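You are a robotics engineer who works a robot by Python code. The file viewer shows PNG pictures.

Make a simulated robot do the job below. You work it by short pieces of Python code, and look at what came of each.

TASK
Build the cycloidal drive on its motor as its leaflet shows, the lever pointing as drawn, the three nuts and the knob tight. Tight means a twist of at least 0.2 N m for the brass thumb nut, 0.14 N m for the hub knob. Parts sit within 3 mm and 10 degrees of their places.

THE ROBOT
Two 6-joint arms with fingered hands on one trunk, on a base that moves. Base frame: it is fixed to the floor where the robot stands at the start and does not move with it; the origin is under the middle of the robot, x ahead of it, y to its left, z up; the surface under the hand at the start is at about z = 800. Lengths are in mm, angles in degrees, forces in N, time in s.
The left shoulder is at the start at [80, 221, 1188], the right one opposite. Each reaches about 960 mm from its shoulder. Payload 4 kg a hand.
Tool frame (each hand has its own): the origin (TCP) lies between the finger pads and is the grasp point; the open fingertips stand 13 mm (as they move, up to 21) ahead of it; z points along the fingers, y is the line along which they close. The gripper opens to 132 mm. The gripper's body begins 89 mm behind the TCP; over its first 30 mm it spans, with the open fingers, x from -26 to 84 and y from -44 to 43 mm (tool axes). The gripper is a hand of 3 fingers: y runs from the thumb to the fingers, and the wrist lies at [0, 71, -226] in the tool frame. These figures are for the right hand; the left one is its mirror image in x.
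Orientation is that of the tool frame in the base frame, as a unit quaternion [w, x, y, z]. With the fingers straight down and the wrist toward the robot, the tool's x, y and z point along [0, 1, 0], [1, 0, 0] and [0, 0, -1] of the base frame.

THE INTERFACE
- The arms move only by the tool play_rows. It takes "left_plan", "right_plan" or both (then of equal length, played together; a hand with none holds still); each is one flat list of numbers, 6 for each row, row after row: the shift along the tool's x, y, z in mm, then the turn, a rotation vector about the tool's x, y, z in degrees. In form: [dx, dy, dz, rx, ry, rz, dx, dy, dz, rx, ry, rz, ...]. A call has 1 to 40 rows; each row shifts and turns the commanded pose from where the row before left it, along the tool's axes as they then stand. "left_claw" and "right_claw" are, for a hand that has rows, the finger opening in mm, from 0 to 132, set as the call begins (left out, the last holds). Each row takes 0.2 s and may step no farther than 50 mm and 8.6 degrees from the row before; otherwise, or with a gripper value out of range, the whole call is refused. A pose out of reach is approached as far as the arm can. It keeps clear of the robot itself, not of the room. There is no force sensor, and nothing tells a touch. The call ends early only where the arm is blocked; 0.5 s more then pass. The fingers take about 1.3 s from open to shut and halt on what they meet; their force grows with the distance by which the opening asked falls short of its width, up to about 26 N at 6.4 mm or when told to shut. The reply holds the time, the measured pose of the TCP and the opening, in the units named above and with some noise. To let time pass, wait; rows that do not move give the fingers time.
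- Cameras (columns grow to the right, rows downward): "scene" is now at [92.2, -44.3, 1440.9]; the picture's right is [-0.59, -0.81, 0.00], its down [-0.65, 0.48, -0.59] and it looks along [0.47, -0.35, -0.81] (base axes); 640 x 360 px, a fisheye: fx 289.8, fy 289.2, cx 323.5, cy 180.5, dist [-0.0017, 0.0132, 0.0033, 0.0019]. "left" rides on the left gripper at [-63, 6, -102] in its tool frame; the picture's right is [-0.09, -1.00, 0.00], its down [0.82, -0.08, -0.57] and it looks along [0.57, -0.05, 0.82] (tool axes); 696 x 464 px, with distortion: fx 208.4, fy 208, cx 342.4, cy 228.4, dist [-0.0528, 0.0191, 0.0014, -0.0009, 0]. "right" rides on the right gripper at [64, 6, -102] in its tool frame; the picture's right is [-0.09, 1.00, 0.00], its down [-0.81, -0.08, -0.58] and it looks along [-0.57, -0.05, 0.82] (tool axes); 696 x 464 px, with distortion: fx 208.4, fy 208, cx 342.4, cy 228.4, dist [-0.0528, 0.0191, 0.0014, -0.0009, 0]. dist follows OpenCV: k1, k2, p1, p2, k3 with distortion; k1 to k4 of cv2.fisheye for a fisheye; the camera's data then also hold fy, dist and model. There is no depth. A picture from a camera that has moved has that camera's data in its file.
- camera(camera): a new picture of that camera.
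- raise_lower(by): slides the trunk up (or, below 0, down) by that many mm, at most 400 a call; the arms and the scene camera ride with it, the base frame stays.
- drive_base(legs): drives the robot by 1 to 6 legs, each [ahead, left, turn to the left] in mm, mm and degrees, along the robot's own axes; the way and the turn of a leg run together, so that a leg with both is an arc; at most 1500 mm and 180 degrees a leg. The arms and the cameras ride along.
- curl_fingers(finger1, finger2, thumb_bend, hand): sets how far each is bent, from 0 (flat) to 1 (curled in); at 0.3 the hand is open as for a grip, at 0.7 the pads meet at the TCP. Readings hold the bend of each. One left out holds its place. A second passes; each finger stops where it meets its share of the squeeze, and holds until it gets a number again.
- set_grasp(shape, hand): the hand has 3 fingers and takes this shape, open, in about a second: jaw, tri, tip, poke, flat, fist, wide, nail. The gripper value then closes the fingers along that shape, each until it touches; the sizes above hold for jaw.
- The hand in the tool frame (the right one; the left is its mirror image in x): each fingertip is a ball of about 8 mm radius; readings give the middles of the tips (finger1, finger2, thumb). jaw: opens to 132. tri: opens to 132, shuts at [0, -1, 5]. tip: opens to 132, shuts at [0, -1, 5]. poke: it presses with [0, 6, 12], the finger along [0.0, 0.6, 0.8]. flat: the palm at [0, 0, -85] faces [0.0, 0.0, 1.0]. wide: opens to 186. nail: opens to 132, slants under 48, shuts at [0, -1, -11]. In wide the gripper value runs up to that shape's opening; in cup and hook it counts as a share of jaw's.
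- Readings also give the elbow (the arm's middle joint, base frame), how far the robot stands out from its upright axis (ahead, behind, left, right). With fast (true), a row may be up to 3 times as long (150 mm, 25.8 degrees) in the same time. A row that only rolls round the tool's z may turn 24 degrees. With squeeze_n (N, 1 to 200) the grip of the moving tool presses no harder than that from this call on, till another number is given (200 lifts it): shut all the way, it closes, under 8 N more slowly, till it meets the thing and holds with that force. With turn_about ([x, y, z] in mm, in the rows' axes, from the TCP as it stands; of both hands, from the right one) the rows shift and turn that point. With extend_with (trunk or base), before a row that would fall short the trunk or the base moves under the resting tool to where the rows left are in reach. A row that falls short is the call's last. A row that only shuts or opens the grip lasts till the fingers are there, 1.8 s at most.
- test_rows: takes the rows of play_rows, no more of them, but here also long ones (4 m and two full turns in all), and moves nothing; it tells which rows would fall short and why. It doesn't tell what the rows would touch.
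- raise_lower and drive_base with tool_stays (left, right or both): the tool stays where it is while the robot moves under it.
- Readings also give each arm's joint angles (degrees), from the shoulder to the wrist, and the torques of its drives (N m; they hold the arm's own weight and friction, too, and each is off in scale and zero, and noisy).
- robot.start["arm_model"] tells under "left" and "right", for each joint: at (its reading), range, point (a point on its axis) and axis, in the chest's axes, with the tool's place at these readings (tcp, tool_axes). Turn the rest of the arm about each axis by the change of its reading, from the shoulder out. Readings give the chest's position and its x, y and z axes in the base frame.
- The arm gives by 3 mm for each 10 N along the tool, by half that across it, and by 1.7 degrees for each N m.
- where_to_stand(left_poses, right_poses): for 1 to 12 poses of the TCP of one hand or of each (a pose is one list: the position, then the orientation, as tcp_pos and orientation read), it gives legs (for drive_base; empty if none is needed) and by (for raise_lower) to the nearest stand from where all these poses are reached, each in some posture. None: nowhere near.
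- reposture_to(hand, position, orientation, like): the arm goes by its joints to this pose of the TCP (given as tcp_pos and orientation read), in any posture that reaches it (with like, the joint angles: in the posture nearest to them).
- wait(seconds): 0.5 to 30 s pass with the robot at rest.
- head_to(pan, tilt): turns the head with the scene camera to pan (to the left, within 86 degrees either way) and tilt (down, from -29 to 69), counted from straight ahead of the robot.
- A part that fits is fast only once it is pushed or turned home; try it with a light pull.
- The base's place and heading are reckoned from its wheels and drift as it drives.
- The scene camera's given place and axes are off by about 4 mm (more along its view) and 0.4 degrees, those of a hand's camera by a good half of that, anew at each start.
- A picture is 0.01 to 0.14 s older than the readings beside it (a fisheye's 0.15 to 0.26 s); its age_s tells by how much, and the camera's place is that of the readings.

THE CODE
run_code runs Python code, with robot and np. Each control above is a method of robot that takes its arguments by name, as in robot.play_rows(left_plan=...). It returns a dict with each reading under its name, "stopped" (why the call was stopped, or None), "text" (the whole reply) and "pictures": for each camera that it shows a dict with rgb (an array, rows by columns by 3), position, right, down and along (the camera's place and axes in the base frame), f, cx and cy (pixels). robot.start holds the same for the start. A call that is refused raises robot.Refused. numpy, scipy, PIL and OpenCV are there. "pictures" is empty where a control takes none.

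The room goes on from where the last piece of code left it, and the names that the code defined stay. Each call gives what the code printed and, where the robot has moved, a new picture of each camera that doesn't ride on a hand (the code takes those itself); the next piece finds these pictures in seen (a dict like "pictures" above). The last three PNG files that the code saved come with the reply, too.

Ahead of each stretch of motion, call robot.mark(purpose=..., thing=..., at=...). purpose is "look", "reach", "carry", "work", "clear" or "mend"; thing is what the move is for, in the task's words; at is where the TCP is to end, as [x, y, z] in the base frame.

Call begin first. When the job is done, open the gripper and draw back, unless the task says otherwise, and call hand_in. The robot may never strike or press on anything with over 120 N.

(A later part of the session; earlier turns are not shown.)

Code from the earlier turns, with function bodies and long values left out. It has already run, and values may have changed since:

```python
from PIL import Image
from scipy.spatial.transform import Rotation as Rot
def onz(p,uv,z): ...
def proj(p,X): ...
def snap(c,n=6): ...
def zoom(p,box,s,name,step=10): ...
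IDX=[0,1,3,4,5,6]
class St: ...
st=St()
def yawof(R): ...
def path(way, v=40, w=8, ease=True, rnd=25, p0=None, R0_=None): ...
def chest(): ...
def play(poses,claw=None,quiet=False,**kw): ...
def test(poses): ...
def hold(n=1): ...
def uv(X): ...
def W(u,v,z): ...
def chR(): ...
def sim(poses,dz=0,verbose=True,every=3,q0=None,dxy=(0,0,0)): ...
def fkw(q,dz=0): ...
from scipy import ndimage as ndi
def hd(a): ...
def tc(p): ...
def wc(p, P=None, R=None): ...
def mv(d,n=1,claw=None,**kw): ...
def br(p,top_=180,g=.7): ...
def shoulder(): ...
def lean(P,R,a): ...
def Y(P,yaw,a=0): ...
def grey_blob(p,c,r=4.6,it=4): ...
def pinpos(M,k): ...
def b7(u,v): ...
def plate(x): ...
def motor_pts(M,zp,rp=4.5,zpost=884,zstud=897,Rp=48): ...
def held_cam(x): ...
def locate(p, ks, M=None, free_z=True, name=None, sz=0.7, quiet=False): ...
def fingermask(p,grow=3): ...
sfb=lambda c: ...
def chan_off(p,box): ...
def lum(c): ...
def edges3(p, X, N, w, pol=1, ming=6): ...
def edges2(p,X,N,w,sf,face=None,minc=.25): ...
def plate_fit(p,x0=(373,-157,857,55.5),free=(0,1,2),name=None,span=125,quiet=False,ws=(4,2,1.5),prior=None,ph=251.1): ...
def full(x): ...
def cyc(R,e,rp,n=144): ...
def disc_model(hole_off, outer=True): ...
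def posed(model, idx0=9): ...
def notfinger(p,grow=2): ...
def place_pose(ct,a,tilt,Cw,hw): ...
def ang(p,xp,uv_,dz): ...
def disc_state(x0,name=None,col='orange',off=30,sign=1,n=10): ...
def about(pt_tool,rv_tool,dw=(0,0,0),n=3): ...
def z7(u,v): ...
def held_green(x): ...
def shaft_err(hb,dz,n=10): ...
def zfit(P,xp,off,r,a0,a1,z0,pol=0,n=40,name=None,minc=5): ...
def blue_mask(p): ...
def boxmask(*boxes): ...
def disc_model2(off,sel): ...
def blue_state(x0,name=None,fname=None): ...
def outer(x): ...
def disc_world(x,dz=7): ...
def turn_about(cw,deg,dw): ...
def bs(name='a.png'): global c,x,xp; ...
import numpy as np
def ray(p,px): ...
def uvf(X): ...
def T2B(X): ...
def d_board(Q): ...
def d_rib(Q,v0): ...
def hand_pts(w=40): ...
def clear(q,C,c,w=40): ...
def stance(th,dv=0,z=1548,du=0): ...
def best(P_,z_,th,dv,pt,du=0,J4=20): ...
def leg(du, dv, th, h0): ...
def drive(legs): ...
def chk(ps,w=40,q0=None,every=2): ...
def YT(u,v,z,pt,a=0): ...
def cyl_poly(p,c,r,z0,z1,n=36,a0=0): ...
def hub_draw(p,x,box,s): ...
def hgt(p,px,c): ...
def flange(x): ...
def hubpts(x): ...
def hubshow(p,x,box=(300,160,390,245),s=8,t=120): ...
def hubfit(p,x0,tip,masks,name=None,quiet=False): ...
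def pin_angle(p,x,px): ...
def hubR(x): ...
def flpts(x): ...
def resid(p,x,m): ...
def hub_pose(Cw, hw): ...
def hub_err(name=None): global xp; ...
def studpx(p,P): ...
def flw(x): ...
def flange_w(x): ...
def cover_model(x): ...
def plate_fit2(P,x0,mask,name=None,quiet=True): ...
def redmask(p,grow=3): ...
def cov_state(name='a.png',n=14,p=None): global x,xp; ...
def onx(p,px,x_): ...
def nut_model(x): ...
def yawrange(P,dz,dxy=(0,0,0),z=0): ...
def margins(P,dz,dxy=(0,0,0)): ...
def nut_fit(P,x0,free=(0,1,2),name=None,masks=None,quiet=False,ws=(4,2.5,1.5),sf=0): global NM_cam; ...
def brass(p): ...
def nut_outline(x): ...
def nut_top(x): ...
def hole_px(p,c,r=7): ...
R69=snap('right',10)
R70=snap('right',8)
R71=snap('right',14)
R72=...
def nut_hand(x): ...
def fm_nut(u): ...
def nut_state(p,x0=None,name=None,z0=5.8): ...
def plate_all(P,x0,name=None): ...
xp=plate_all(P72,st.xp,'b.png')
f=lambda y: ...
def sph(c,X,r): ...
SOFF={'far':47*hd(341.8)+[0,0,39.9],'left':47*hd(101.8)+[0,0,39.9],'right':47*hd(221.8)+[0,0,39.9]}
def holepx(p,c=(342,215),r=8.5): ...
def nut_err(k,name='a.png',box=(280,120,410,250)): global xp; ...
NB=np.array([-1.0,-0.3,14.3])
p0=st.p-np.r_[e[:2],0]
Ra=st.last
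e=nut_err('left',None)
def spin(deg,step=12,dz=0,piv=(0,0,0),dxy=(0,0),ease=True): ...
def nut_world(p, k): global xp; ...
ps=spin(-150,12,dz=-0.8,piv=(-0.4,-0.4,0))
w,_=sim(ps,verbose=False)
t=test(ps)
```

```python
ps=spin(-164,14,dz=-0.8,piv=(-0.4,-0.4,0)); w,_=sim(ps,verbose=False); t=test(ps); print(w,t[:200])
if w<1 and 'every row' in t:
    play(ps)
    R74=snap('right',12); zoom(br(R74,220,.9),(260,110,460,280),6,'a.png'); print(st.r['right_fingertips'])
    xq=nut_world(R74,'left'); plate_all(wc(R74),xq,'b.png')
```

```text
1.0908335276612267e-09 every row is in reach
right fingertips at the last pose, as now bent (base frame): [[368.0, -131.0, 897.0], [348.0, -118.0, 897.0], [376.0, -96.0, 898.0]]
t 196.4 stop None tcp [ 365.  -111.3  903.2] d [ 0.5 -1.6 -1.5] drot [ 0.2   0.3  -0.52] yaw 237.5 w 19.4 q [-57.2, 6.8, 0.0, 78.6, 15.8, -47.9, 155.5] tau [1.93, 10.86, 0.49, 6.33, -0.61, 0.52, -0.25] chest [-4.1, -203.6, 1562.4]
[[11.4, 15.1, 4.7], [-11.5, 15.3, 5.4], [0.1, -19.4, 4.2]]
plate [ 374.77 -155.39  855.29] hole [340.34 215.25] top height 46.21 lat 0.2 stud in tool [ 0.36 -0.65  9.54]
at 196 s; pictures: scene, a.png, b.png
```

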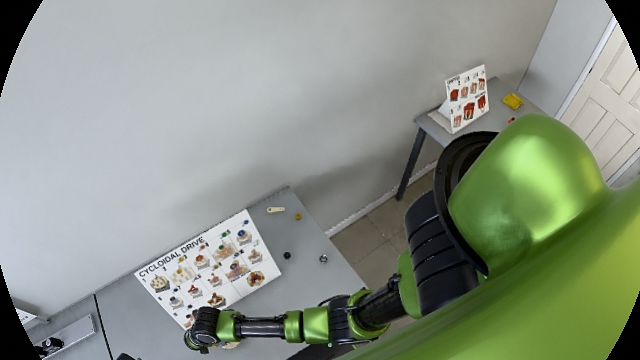

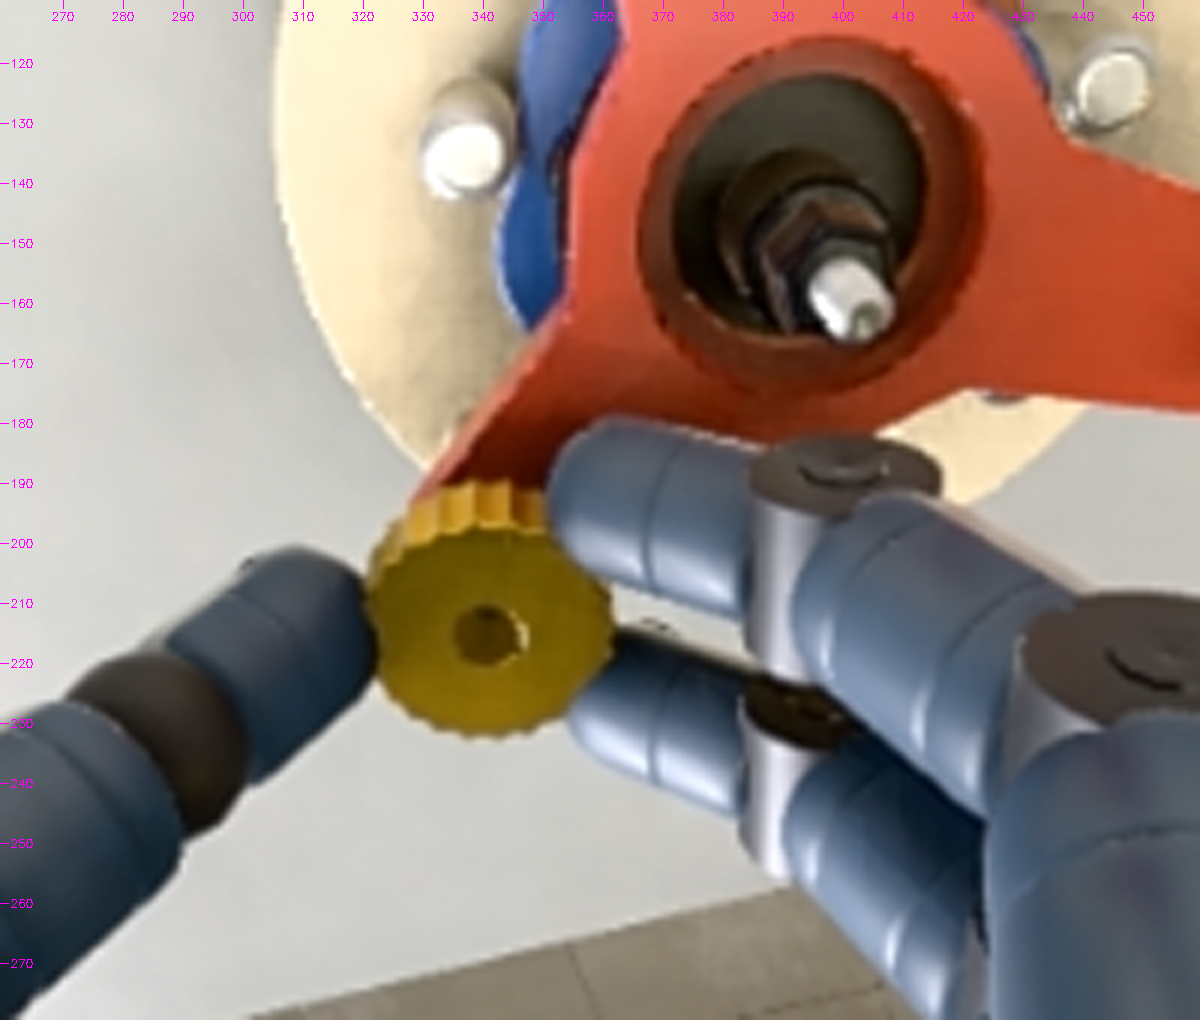

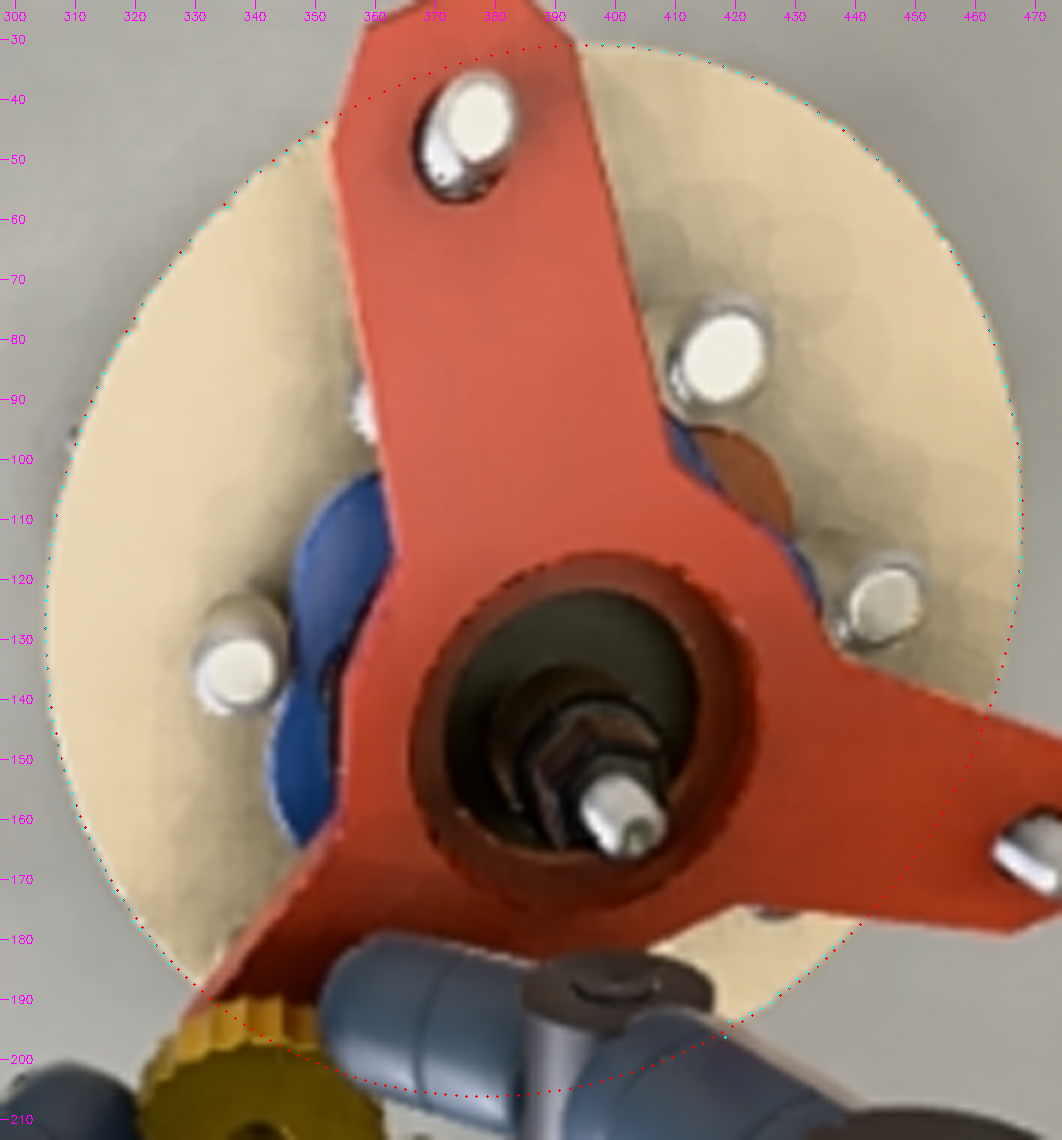

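```python
def recoil(deg,C,lift=5,step=24):
    # turn back with open fingers, lifted a little, ending with the TCP at C
    ps=spin(deg,step); n=len(ps); p0=st.p.copy(); out=[]
    for i,(P,R) in enumerate(ps):
        f=(i+1)/n; up=lift*min(1,(i+1)/2,(n-1-i)/2); out.append((p0+(C-p0)*f+[0,0,up],R))
    return out
def cyc_stroke(k,H,sq=10,deg=314,step=18,check=True,dz=0):
    C=st.axis+[0,0,H]
    ps=recoil(deg,C); t=test(ps)
    if 'every row' not in t: print(t[:300]); return
    play(ps,claw=33,quiet=True)
    p=snap('right',10); xq=nut_world(p,k); st.pre=p
    ps=hold(1)+spin(-deg,step,dz=dz); t=test(ps)
    if 'every row' not in t: print(t[:300]); return
    play(ps,claw=0,squeeze_n=sq); print(st.r['right_fingertips'])
    p=snap('right',10); xq=nut_world(p,k); st.last=p
    Image.fromarray(np.hstack([zoom(br(q,200,.9),(305,170,385,245),9,None,step=5) for q in (st.pre,st.last)])).save('a.png')
st.axis=np.array([374.2,-155.2,855.3])+47*hd(101.8); print(st.axis,st.p)
cyc_stroke('left',49.0)
```

```text
[ 364.59 -109.19  855.3 ] [ 364.51 -109.74  904.73]
Traceback (most recent call last):
  File "code158", line 19, in <module>
    cyc_stroke('left',49.0)
    ~~~~~~~~~~^^^^^^^^^^^^^
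  File "code158", line 11, in cyc_stroke
    play(ps,claw=33,quiet=True)
    ~~~~^^^^^^^^^^^^^^^^^^^^^^^
  File "code14", line 47, in play
    r=robot.play_rows(**a); st.p,st.R=ch[-1][0].copy(),ch[-1][1].copy(); note(r)
Refused: row 1 steps farther than a row can; nothing moved
at 196 s; pictures: scene
```

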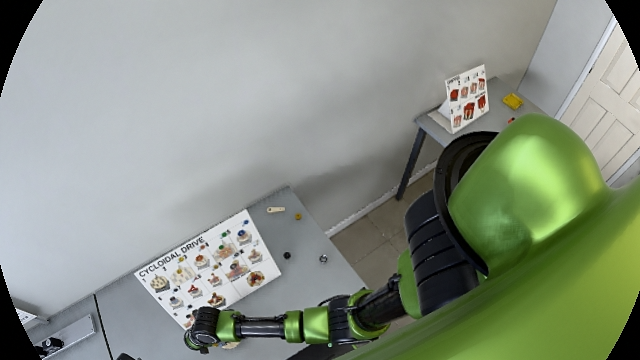

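```python
def recoil(deg,C,lift=5,step=23.8):
    n=int(np.ceil((deg-16.8)/step)); A=np.r_[8.4,8.4+(deg-16.8)*np.arange(1,n+1)/n,deg]; p0=st.p.copy(); out=[]
    for i,a in enumerate(A):
        R=Rot.from_rotvec([0,0,np.radians(a)]).as_matrix()@st.R; out.append((C+[0,0,0 if i==len(A)-1 else lift],R))
    return out
cyc_stroke('left',49.0)
```

```text
plate [ 372.62 -154.03  856.27] hole [343.55 219.18] top height 46.53 lat 0.4 stud in tool [-1.47  1.3   8.13]
t 205.1 stop None tcp [ 366.9 -110.1  902. ] d [ 2.3 -0.9 -2.3] drot [ 0.03  0.11 -0.41] yaw 237.6 w 19.9 q [-57.4, 6.8, 0.0, 78.3, 15.5, -47.4, 155.7] tau [1.13, 10.03, 0.47, 6.43, 0.13, -0.1, 0.03] chest [-2.0, -203.4, 1563.6]
[[10.9, 15.1, 4.8], [-12.1, 15.8, 4.6], [0.4, -17.8, 2.4]]
plate [ 374.22 -155.25  856.78] hole [341.33 216.46] top height 45.22 lat 0.3 stud in tool [0.04 0.03 7.62]
at 205 s; pictures: scene, a.png
```

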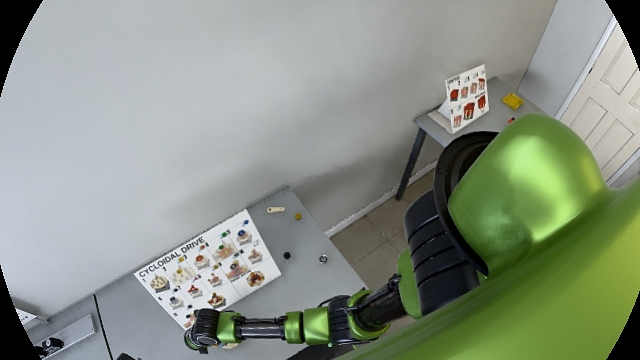

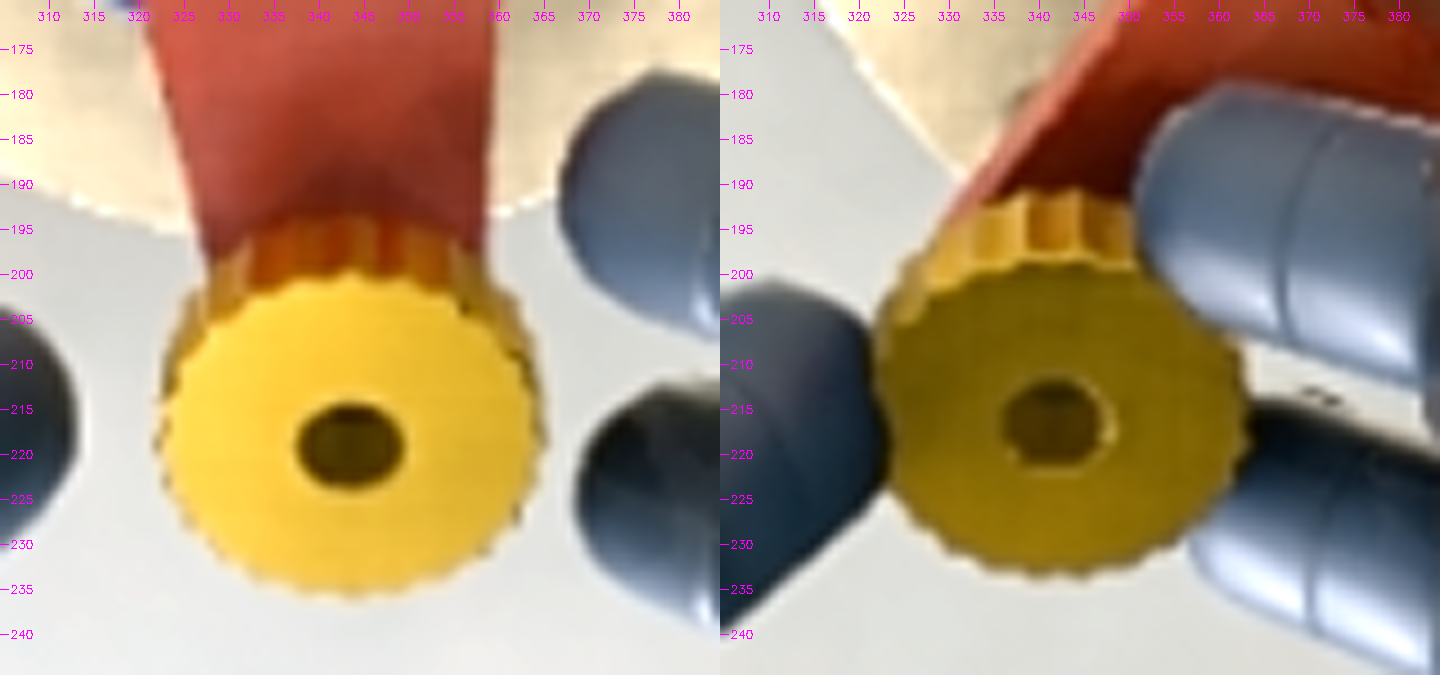

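```python
def cyc_stroke(k,z,sq=10,psi0=205,psi1=-125,step=19,dz=0,name='a.png',op=33):
    C=np.r_[st.axis[:2],z]; cur=(yawof(st.R)-psi1+40)%360+psi1-40
    ps=recoil(psi0-cur,C); t=test(ps)
    if 'every row' not in t: print(t[:300]); return
    play(ps,claw=op,quiet=True)
    p=snap('right',10); xq=nut_world(p,k); st.pre=p
    ps=hold(1)+spin(psi1-psi0,step,dz=dz); t=test(ps)
    if 'every row' not in t: print(t[:300]); return
    play(ps,claw=0,squeeze_n=sq); print(st.r['right_fingertips'])
    p=snap('right',10); xq=nut_world(p,k); st.last=p
    Image.fromarray(np.hstack([zoom(br(q,200,.9),(305,170,385,245),9,None,step=5) for q in (st.pre,st.last)])).save(name)
st.axis=np.array([363.9,-108.9,0])
cyc_stroke('left',905.0,name='a.png')
cyc_stroke('left',904.8,name='b.png')
```

```text
plate [ 373.34 -154.2   855.81] hole [341.4  216.17] top height 45.29 lat 0.1 stud in tool [-0.72 -0.15  9.29]
t 214.2 stop None tcp [ 366.6 -113.   901.5] d [ 2.7 -4.1 -3.5] drot [-0.03 -0.11 -0.38] yaw 234.6 w 18.8 q [-57.9, 6.5, 0.0, 78.6, 12.5, -46.7, 160.3] tau [-0.92, 11.08, 0.3, 6.93, 0.57, 0.48, 0.23] chest [-2.8, -204.4, 1562.8]
[[11.8, 13.2, 4.6], [-12.0, 14.9, 5.1], [-0.6, -18.8, 3.4]]
plate [ 373.14 -153.49  857.18] hole [340.13 216.84] top height 43.92 lat 0.1 stud in tool [-1.12 -0.95  7.92]
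plate [ 373.21 -154.33  855.24] hole [341.95 215.07] top height 44.56 lat -0.0 stud in tool [-0.65  0.03  9.66]
t 223.5 stop None tcp [ 366.6 -111.   901.2] d [ 2.7 -2.1 -3.6] drot [-0.07  0.14 -0.28] yaw 234.7 w 19.2 q [-57.9, 6.7, 0.0, 78.5, 12.7, -46.8, 160.2] tau [0.68, 10.36, 0.49, 6.68, -0.04, 0.19, 0.02] chest [-2.6, -203.0, 1562.8]
[[12.3, 15.3, 4.4], [-12.7, 16.2, 3.9], [0.0, -17.3, 3.2]]
plate [ 373.54 -155.02  856.57] hole [341.21 213.95] top height 43.13 lat 0.4 stud in tool [0.09 0.08 8.33]
at 224 s; pictures: scene, a.png, b.png
```

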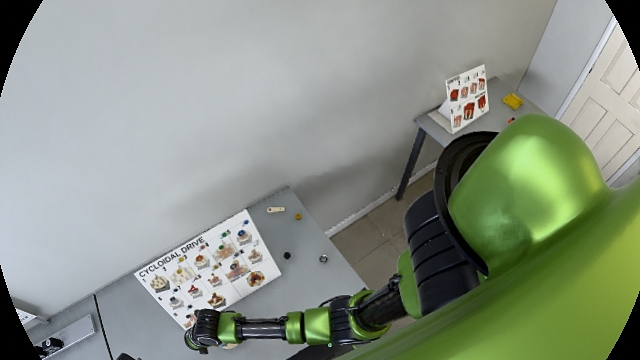

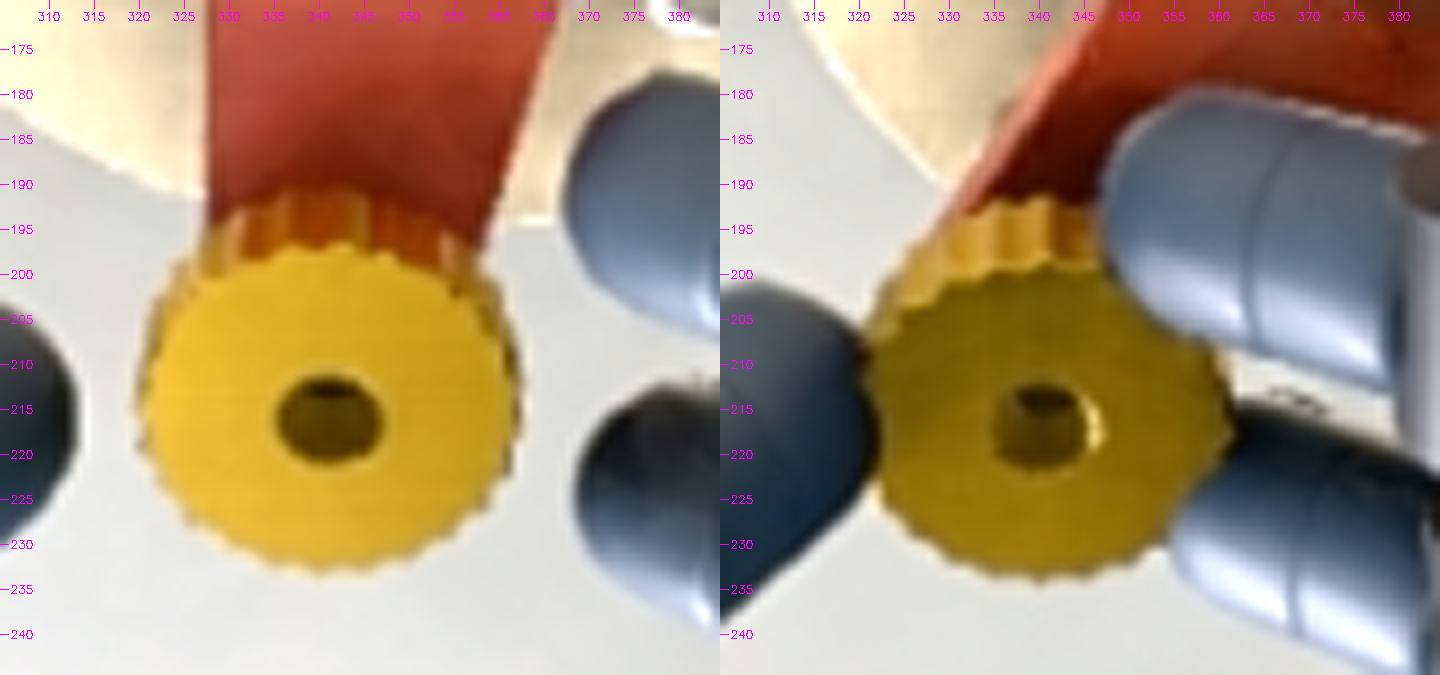

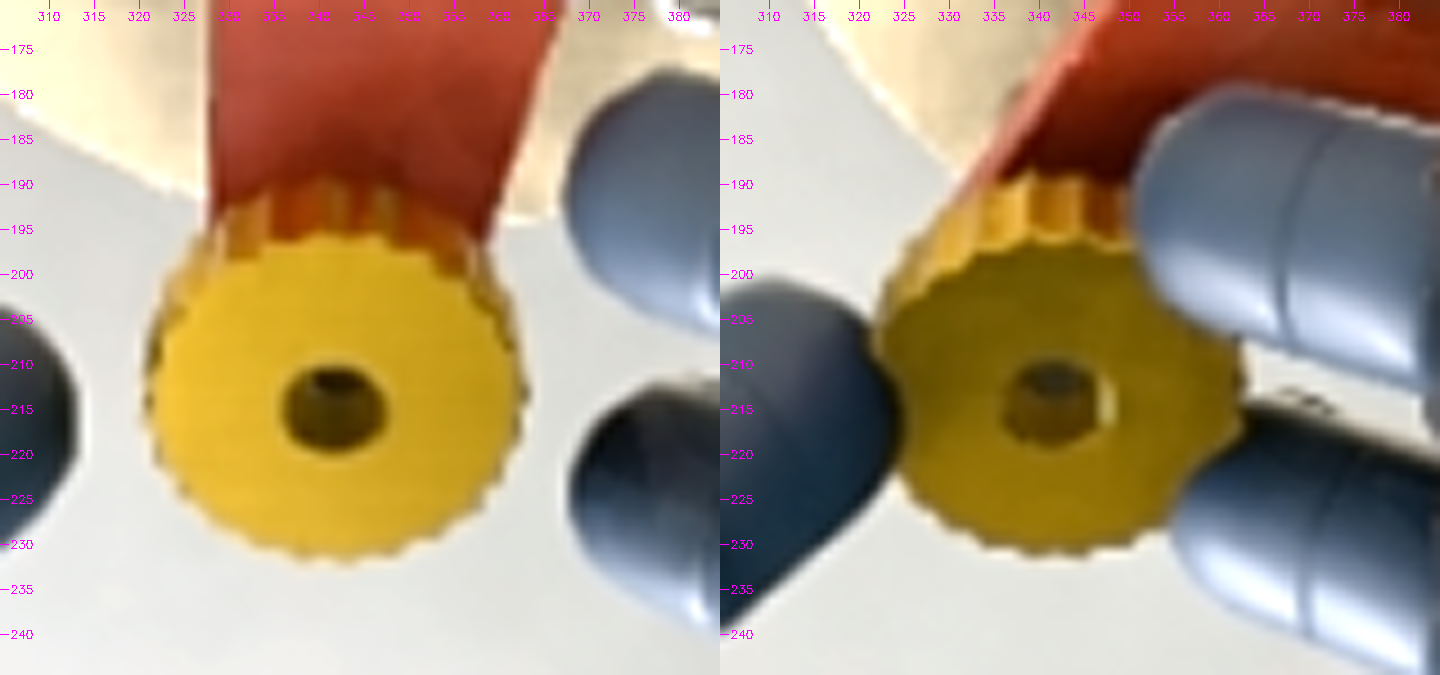

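```python
def knurl(p,h=None,plot=False):
    # phase (degrees, tool frame) and strength of the teeth on the far rim and on the near side
    c=tc(p); h=holepx(p) if h is None else h; C=onz(c,h,5.0); g=p['rgb'].astype(float); G=g[...,0]-g[...,2]*.6
    out=[]
    for nm,A,rr,dz in (('far',np.arange(145,240,1.),np.arange(12.2,13.6,.2),0),('near',np.arange(-62,18,1.),np.arange(12.2,13.6,.2),0)):
        X=C+rr[None,:,None]*np.stack([np.cos(np.radians(A)),np.sin(np.radians(A)),0*A],-1)[:,None,:]; u=proj(c,X.reshape(-1,3)); v=ndi.map_coordinates(G,[u[:,1],u[:,0]],order=3).reshape(len(A),-1).mean(1)
        v=v-ndi.gaussian_filter1d(v,8,mode='nearest'); w=np.hanning(len(A)); Ns=np.arange(16,36); F=np.array([(v*w*np.exp(-1j*N*np.radians(A))).sum()/w.sum() for N in Ns]); N=24
        f=F[list(Ns).index(N)]; out.append((nm,int(Ns[np.abs(F).argmax()]),round(float((-np.degrees(np.angle(f))/N)%(360/N)),1),round(abs(f),1)))
    return out
print(knurl(st.pre),knurl(st.last))
cyc_stroke('left',904.8,sq=14,name='a.png')
print(knurl(st.pre),knurl(st.last))
```

```text
[('far', 26, 3.3, np.float64(0.2)), ('near', 17, 0.4, np.float64(1.4))] [('far', 25, 3.6, np.float64(1.9)), ('near', 19, 6.9, np.float64(2.0))]
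plate [ 373.04 -154.08  856.42] hole [341.25 216.15] top height 44.18 lat 0.5 stud in tool [-0.95  0.08  8.48]
t 232.6 stop None tcp [ 368.5 -113.4  902.1] d [ 4.6 -4.5 -2.7] drot [ 0.11 -0.03  0.09] yaw 235.1 w 19.9 q [-57.6, 6.7, 0.0, 78.7, 13.3, -47.0, 159.2] tau [-3.19, 9.37, 0.59, 5.91, 1.53, -0.16, 0.82] chest [-1.5, -205.3, 1563.7]
[[12.7, 10.9, 4.1], [-12.9, 15.7, 5.2], [-0.1, -19.1, 3.0]]
plate [ 371.01 -153.18  856.01] hole [341.23 216.91] top height 42.09 lat 0.6 stud in tool [-3.04  0.02  8.89]
[('far', 26, 7.6, np.float64(0.4)), ('near', 26, 7.6, np.float64(1.9))] [('far', 25, 3.3, np.float64(1.3)), ('near', 16, 6.8, np.float64(2.1))]
at 233 s; pictures: scene, a.png
```

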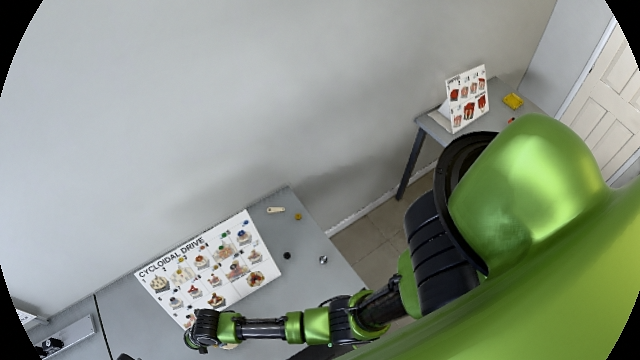

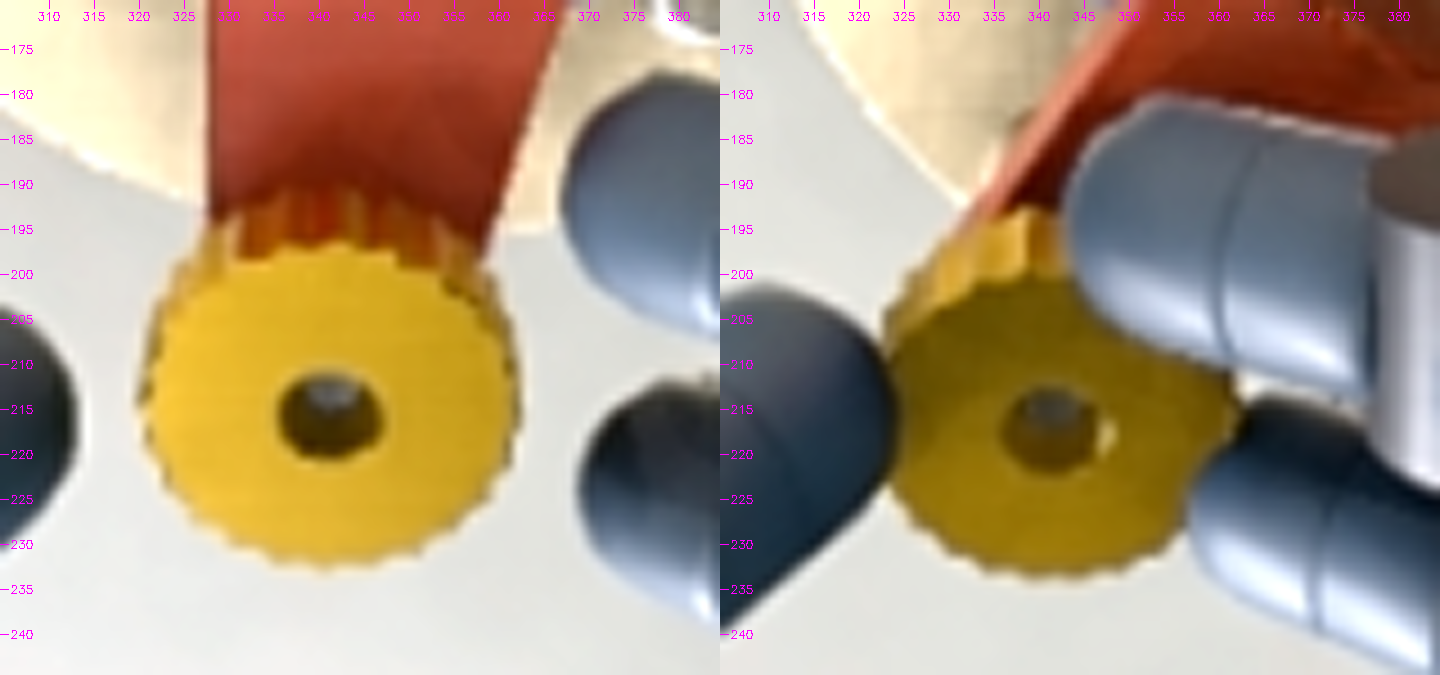

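```python
tau_load=np.array(st.r['right_joint torques']); q_load=st.q.copy()
def jac(q,pt=(0,0,5)):
    T,R,_=fkw(q); p=T+R@np.array(pt); J=np.zeros((6,6))
    for j,i in enumerate(IDX):
        q2=q.copy(); q2[i]+=.01; T2,R2,_=fkw(q2); J[:3,j]=(T2+R2@np.array(pt)-p)/np.radians(.01)/1000; J[3:,j]=Rot.from_matrix(R2@R.T).as_rotvec()/np.radians(.01)
    return J
def wrench(tau,tau0,q):
    return np.linalg.solve(jac(q).T,(np.array(tau)-np.array(tau0))[IDX]).round(2)
print('wrench on the nut, F and M',wrench(tau_load,[0.6,10.7,0.45,6.6,-0.1,0.25,0.0],q_load))
play(hold(1),claw=35); print(wrench(tau_load,st.r['right_joint torques'],q_load))
R75=snap('right',14); nut_world(R75,'left')
ps=recoil(52+125,np.r_[st.axis[:2],904.8],lift=4)
ps+=[(np.r_[st.axis[:2],901.8],ps[-1][1])]
t=test(ps); print(t[:30])
if 'every row' in t:
    play(ps); R76=snap('right',14)
    Image.fromarray(np.hstack([zoom(br(q,200,.9),(300,165,390,255),8,None,step=5) for q in (R75,R76)])).save('a.png'); print(holepx(R76))
```

```text
wrench on the nut, F and M [-6.46  5.29 -0.83 -0.09 -0.22 -0.24]
t 234.1 stop None tcp [ 365.9 -111.1  902.7] d [ 2.  -2.2 -2.1] drot [ 0.03  0.11 -0.38] yaw 234.6 w 34.3 q [-57.9, 6.5, 0.0, 78.7, 12.6, -46.8, 160.2] tau [0.73, 11.24, 0.46, 6.53, 0.11, 0.42, -0.03] chest [-4.2, -204.0, 1562.5]
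[-8.4   4.61  0.39 -0.32 -0.59 -0.5 ]
plate [ 373.95 -154.29  856.34] hole [340.31 213.2 ] top height 42.16 lat 0.1 stud in tool [ 0.01 -0.75  8.56]
every row is in reach
right fi
t 236.5 stop None tcp [ 365.9 -111.   899.4] d [ 2.  -2.1 -2.4] drot [ 0.04  0.11 -0.43] yaw 51.6 w 34.5 q [-61.2, 35.7, 0.0, 34.0, -5.5, -109.3, -8.0] tau [0.06, 18.19, 0.42, 4.79, -0.11, -0.67, 0.02] chest [-0.7, -203.8, 1562.9]
[339.6  215.09]
at 236 s; pictures: scene, a.png
```

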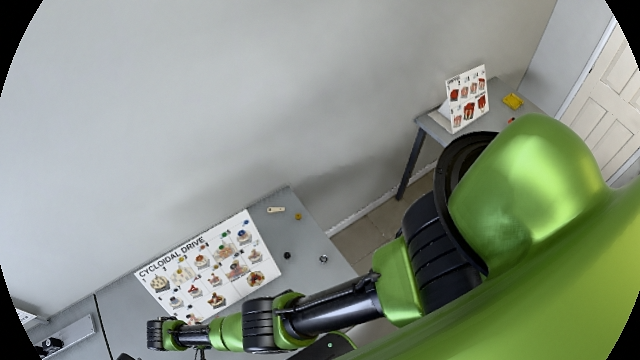

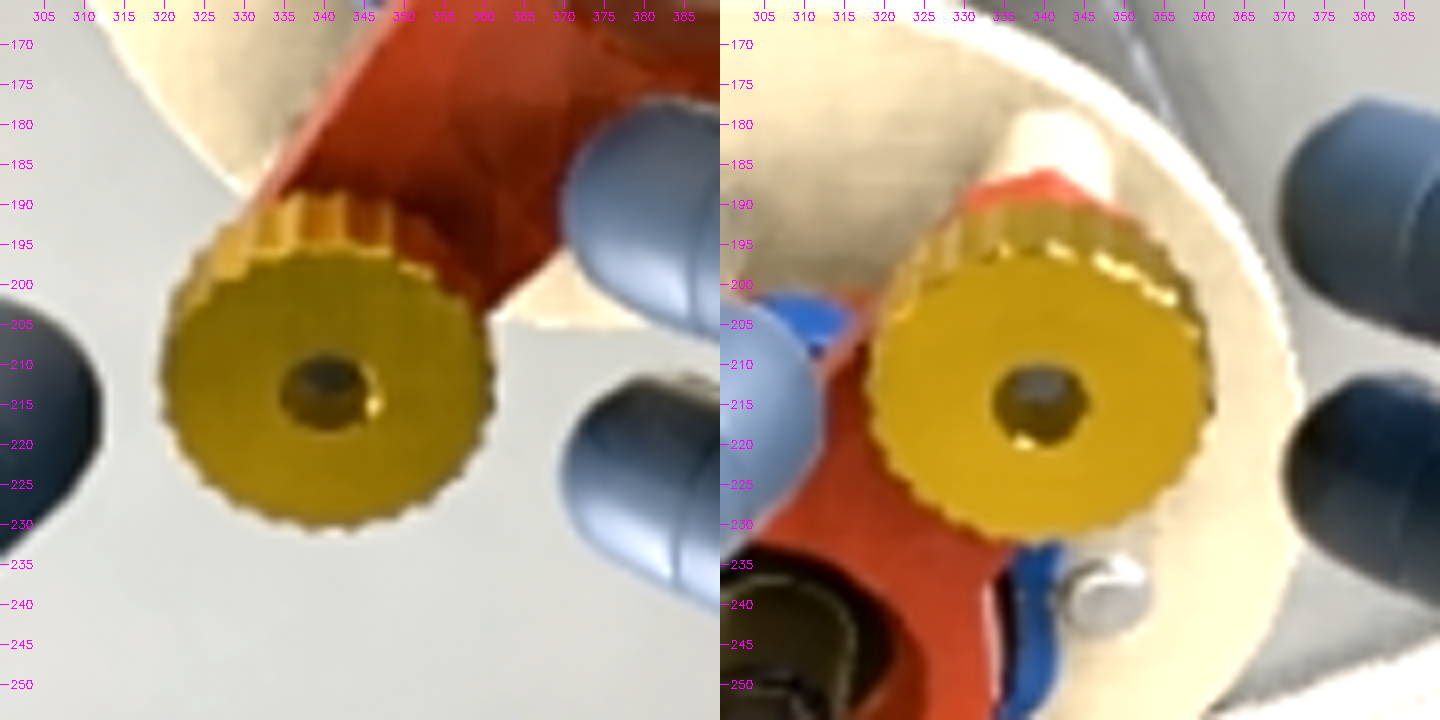

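```python
def unwrap(p,R,h=None,A=np.arange(0,360,.25),rr=np.arange(10.5,15.5,.06),zt=4.0):
    c=tc(p); h=holepx(p) if h is None else h; C=onz(c,h,zt)
    D=np.stack([np.cos(np.radians(A)),np.sin(np.radians(A)),0*A],-1)@R   # world headings in the tool frame
    X=C+rr[:,None,None]*D[None]; u=proj(c,X.reshape(-1,3))
    return np.stack([ndi.map_coordinates(p['rgb'][...,k].astype(float),[u[:,1],u[:,0]],order=3).reshape(len(rr),-1) for k in range(3)],-1)
def strips(L,name,gain=1.3):
    ims=[]
    for p,R in L:
        im=np.clip(unwrap(p,R)*gain,0,255).astype(np.uint8); im[:6,::60]=(255,0,255); ims+= [im,np.zeros((4,im.shape[1],3),np.uint8)]
    Image.fromarray(np.vstack(ims)).save(name)
L=[(R76,st.R.copy())]; tau0=np.array(st.r['right_joint torques'])
play(hold(1),claw=0,squeeze_n=20); print(st.r['right_fingertips']); L.append((snap('right',12),st.R.copy())); print(wrench(st.r['right_joint torques'],tau0,st.q))
for i in range(2):
    play(spin(-6,8,ease=False)); L.append((snap('right',12),st.R.copy())); print(st.r['right_fingertips'],wrench(st.r['right_joint torques'],tau0,st.q))
strips(L,'a.png')
Image.fromarray(np.hstack([zoom(br(q,200,.9),(310,178,375,245),6,None,step=5) for q,_ in L])).save('b.png')
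```

```text
t 238.0 stop None tcp [ 364.1 -111.8  899.1] d [ 0.2 -2.9 -2.7] drot [-0.22  0.07 -0.64] yaw 51.4 w 16.6 q [-61.2, 35.6, 0.0, 34.1, -5.3, -109.4, -7.8] tau [0.59, 20.82, 0.49, 5.42, 0.1, -0.24, -0.04] chest [-1.0, -204.2, 1562.8]
[[11.4, 14.6, 5.0], [-11.9, 14.0, 4.7], [0.1, -18.1, 3.3]]
[ 9.04  7.37 -5.19 -1.54  2.14 -0.22]
t 238.7 stop None tcp [ 364.3 -112.   898.9] d [ 0.4 -3.1 -2.9] drot [-0.17  0.19 -0.05] yaw 46.0 w 17.0 q [-60.5, 35.8, 0.0, 33.5, -2.2, -109.4, -3.1] tau [1.17, 21.63, 0.51, 5.98, 0.18, -0.01, 0.1] chest [-0.9, -204.3, 1562.8]
[[11.4, 14.6, 5.0], [-11.9, 14.0, 4.7], [0.1, -18.1, 3.3]] [ 9.71  6.9  -4.33 -1.2   2.11 -0.42]
t 239.4 stop None tcp [ 365.5 -110.4  899.5] d [ 1.6 -1.5 -2.3] drot [-0.05 -0.1  -0.05] yaw 39.9 w 17.2 q [-59.8, 35.4, 0.0, 34.4, 1.4, -109.6, 2.2] tau [1.74, 20.25, 0.67, 5.93, -0.02, -0.13, 0.16] chest [-2.2, -203.5, 1562.2]
[[12.0, 13.9, 4.8], [-12.0, 14.9, 5.0], [0.1, -18.1, 3.3]] [ 3.78 -0.14  0.61  0.43  0.45 -0.39]
at 239 s; pictures: scene, a.png, b.png
```

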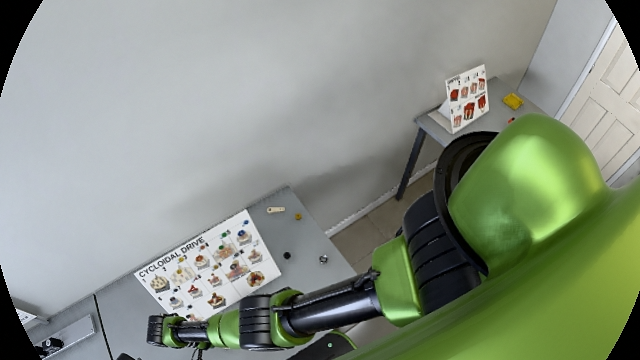

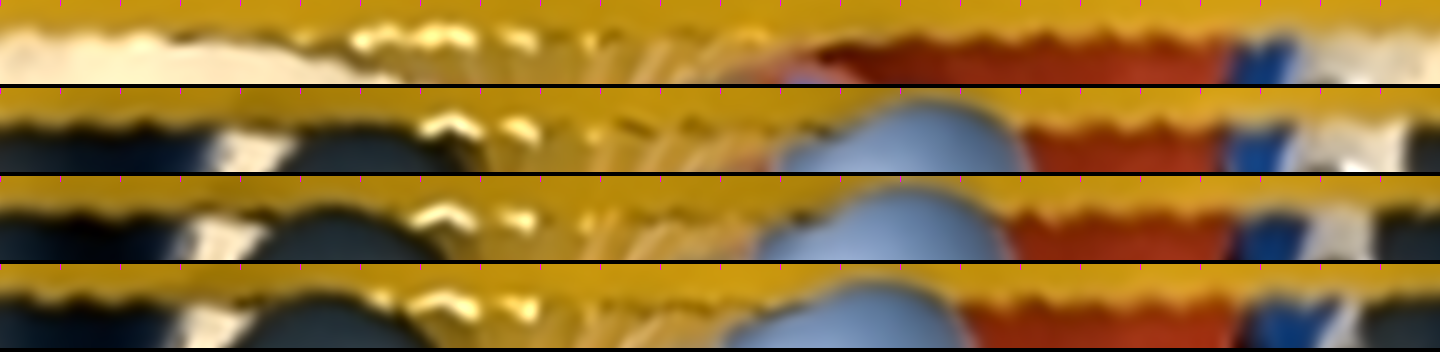

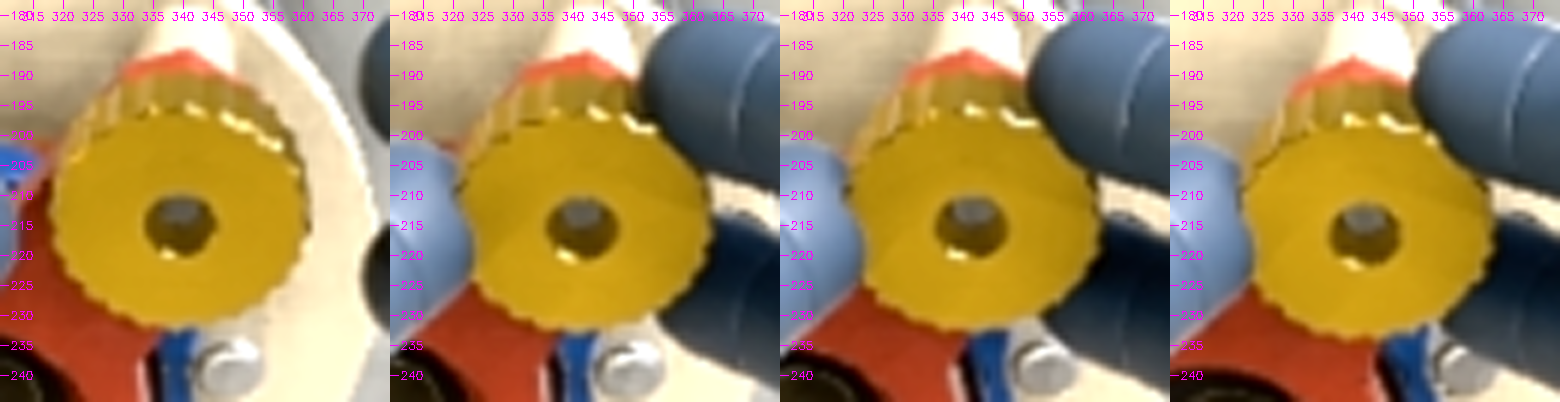

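```python
play(spin(-20,10,ease=False),claw=0,squeeze_n=26); L.append((snap('right',12),st.R.copy())); print(st.r['right_fingertips'],wrench(st.r['right_joint torques'],tau0,st.q)); tl=st.r['right_joint torques']
robot.mark(purpose='clear',thing='brass thumb nut',at=(st.p+[0,0,35]).tolist())
play(hold(1),claw=36); L.append((snap('right',12),st.R.copy())); print(wrench(tl,st.r['right_joint torques'],st.q))
strips(L,'a.png')
def phase(p,R,a0,a1):
    im=unwrap(p,R); A=np.arange(0,360,.25); v=im[22:60,:,1].mean(0); v=v-ndi.gaussian_filter1d(v,32,mode='wrap'); m=(A>a0)&(A<a1); w=np.hanning(m.sum()); f=(v[m]*w*np.exp(-24j*np.radians(A[m]))).sum()/w.sum(); return round((-np.degrees(np.angle(f))/24)%15,1),round(abs(f),1)
print([phase(p,R,256,304) for p,R in L])
```

```text
t 240.2 stop None tcp [ 363.8 -109.8  898. ] d [-0.1 -0.9 -3.8] drot [0.07 0.09 0.36] yaw 20.4 w 17.1 q [-57.5, 34.0, 0.0, 36.8, 13.0, -108.7, 19.3] tau [4.57, 20.43, 0.45, 6.54, -0.96, -0.49, 0.66] chest [-3.5, -202.8, 1564.3]
[[12.5, 12.3, 4.6], [-12.0, 14.9, 5.0], [0.2, -16.8, 3.4]] [ 1.58 -9.04  7.56  1.61 -0.81 -0.75]
t 241.5 stop None tcp [ 364.9 -111.7  900.2] d [ 1.  -2.8 -1.6] drot [-0.07 -0.09 -0.05] yaw 20.0 w 36.4 q [-57.2, 33.9, 0.0, 37.3, 13.2, -108.9, 19.8] tau [0.7, 17.68, 0.41, 4.84, 0.16, -0.56, -0.04] chest [-3.4, -202.6, 1563.7]
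[ 3.29 -6.4   6.23  0.71 -0.39 -0.48]
[(np.float64(13.2), np.float64(4.6)), (np.float64(12.4), np.float64(4.8)), (np.float64(10.7), np.float64(3.6)), (np.float64(10.4), np.float64(3.5)), (np.float64(2.8), np.float64(3.3)), (np.float64(3.6), np.float64(3.3))]
at 242 s; pictures: scene, a.png
```

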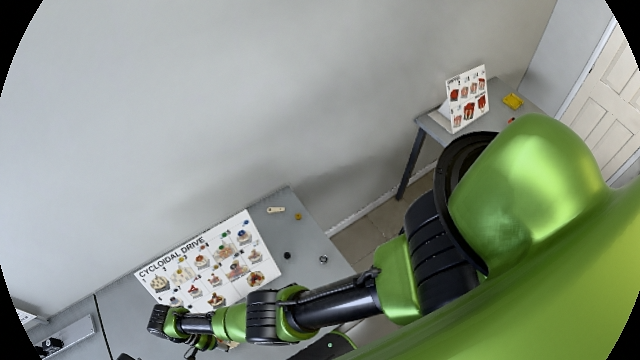

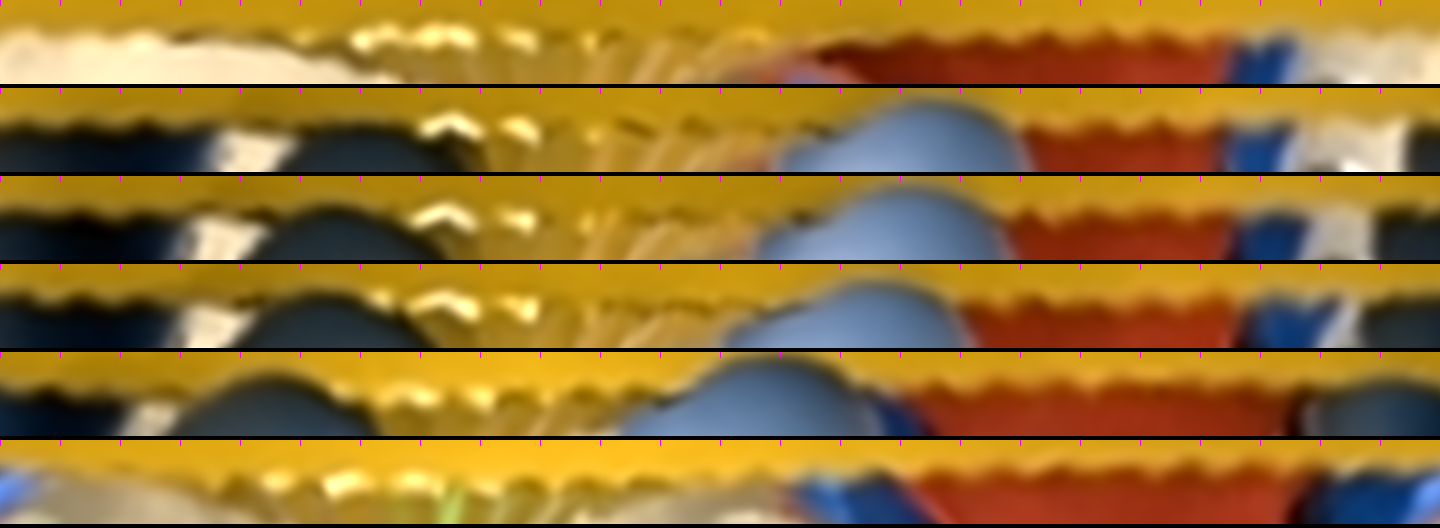

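```python
N2=np.array([483.5,-668.5,0]); st.C,st.c=chR(),chest()
ps=path([Y(st.p+[0,0,16],22,1),Y(st.p+[0,0,36]+W(0,-10,0),30,6),Y(W(430,-200,935),75,6),Y(W(590,-450,880),122),Y(N2+[0,0,842],132)],v=42,w=8.3,rnd=18)
print([uv(p[0]).tolist() for p in ps[:6]])
w,_=sim(ps); chk(ps,every=0); t=test(ps+[Y(N2+[0,0,812],132)]); print(w,t[:30])
if w<1 and 'every row' in t:
    play(ps[:3],quiet=True)
    robot.mark(purpose='reach',thing='brass thumb nut',at=[483.5,-668.5,815])
    play(ps[3:],claw=38)
    R77=snap('right',12); P77=wc(R77); u=np.ravel(proj(P77,N2+[0,0,810])); h=holepx(R77,u,7.5); print(u,h,onz(P77,h,810.5)); zoom(br(R77,230,1),(290,150,400,250),9,'a.png')
```

```text
[[380.0, 8.0, 919.0], [381.0, -3.0, 935.0], [388.0, -34.0, 937.0], [397.0, -69.0, 937.0], [406.0, -104.0, 936.0], [415.0, -139.0, 936.0]]
0 [380.   8. 919.] 23 [ -57.   30.   47.   12. -114.   18.] err 0.0 jump 10
1 [381.  -3. 935.] 29 [ -58.   24.   59.    8. -115.   12.] err 12.6 jump 12
2 [388. -34. 937.] 37 [ -56.   18.   67.    1. -115.    2.] err 24.9 jump 10
3 [397. -69. 937.] 45 [ -54.   13.   75.   -7. -115.  -10.] err 29.5 jump 12
4 [ 406. -104.  936.] 53 [ -52.    8.   81.  -14. -115.  -22.] err 27.0 jump 12
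5 [ 415. -139.  936.] 61 [ -49.    5.   86.  -21. -115.  -34.] err 18.3 jump 12
6 [ 423. -174.  935.] 69 [ -47.    2.   89.  -28. -115.  -45.] err 4.2 jump 11
9 [ 478. -276.  918.] 89 [-32.  -3.  92. -38. -96. -75.] err 0.0 jump 10
12 [ 543. -376.  896.] 108 [ -14.   -1.   86.  -38.  -71. -103.] err 0.0 jump 9
15 [ 616. -463.  867.] 125 [   1.    9.   70.  -30.  -48. -130.] err 0.0 jump 9
17 [ 666. -486.  842.] 132 [   5.   19.   50.  -28.  -36. -136.] err 0.0 jump 8
min {'hand': np.float64(19.0), 'arm': np.float64(93.0), 'wall': np.float64(106.0)} worst 29.5
29.54549462532244 right hand would fall short: r
at 242 s; pictures: scene
```

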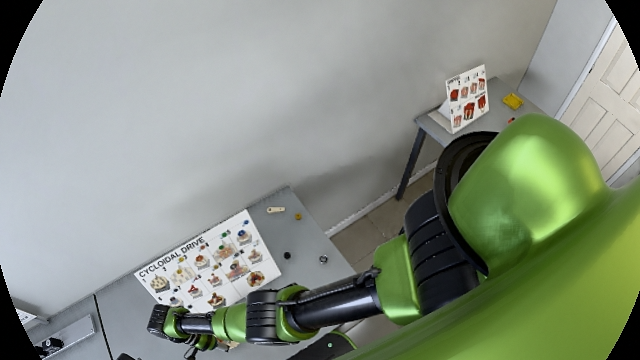

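```python
ps=path([Y(st.p+[0,0,16],22,3),Y(st.p+[0,0,36]+W(0,-8,0),33,11),Y(W(405,-90,938),55,15),Y(W(430,-220,930),85,5),Y(W(570,-455,880),122),Y(N2+[0,0,842],132)],v=42,w=8.3,rnd=18)
print([uv(p[0]).tolist() for p in ps[:6]])
w,_=sim(ps); chk(ps,every=0); t=test(ps+[Y(N2+[0,0,812],132)]); print(w,t[:30])
if w<1 and 'every row' in t:
    play(ps[:3],quiet=True)
    robot.mark(purpose='reach',thing='brass thumb nut',at=[483.5,-668.5,815])
    play(ps[3:],claw=38)
    R77=snap('right',12); P77=wc(R77); u=np.ravel(proj(P77,N2+[0,0,810])); h=holepx(R77,u,7.5); print(u,h,onz(P77,h,810.5)); zoom(br(R77,230,1),(290,150,400,250),9,'a.png')
```

```text
[[380.0, 8.0, 918.0], [380.0, 4.0, 931.0], [384.0, -13.0, 938.0], [393.0, -46.0, 938.0], [402.0, -79.0, 938.0], [409.0, -112.0, 937.0]]
0 [380.   8. 918.] 22 [ -57.   29.   50.   12. -113.   18.] err 0.0 jump 13
1 [380.   4. 931.] 29 [ -58.   23.   61.    8. -115.   12.] err 2.6 jump 11
2 [384. -13. 938.] 36 [ -58.   18.   70.    3. -115.    4.] err 7.3 jump 9
3 [393. -46. 938.] 44 [ -56.   12.   78.   -5. -115.   -6.] err 9.1 jump 10
4 [402. -79. 938.] 53 [ -55.    8.   84.  -12. -115.  -17.] err 4.3 jump 11
6 [ 416. -145.  935.] 68 [ -50.    3.   90.  -24. -114.  -39.] err 0.0 jump 11
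9 [ 446. -247.  924.] 89 [ -39.   -4.   94.  -37. -101.  -70.] err 0.0 jump 9
12 [ 509. -353.  902.] 106 [-19.  -5.  91. -39. -76. -98.] err 0.0 jump 9
15 [ 575. -455.  878.] 122 [  -0.    2.   80.  -31.  -53. -127.] err 0.0 jump 10
18 [ 666. -486.  842.] 132 [   5.   19.   50.  -28.  -36. -136.] err 0.0 jump 8
min {'hand': np.float64(31.0), 'arm': np.float64(95.0), 'wall': np.float64(106.0)} worst 9.1
9.123118950369445 right hand would fall short: r
at 242 s; pictures: scene
```

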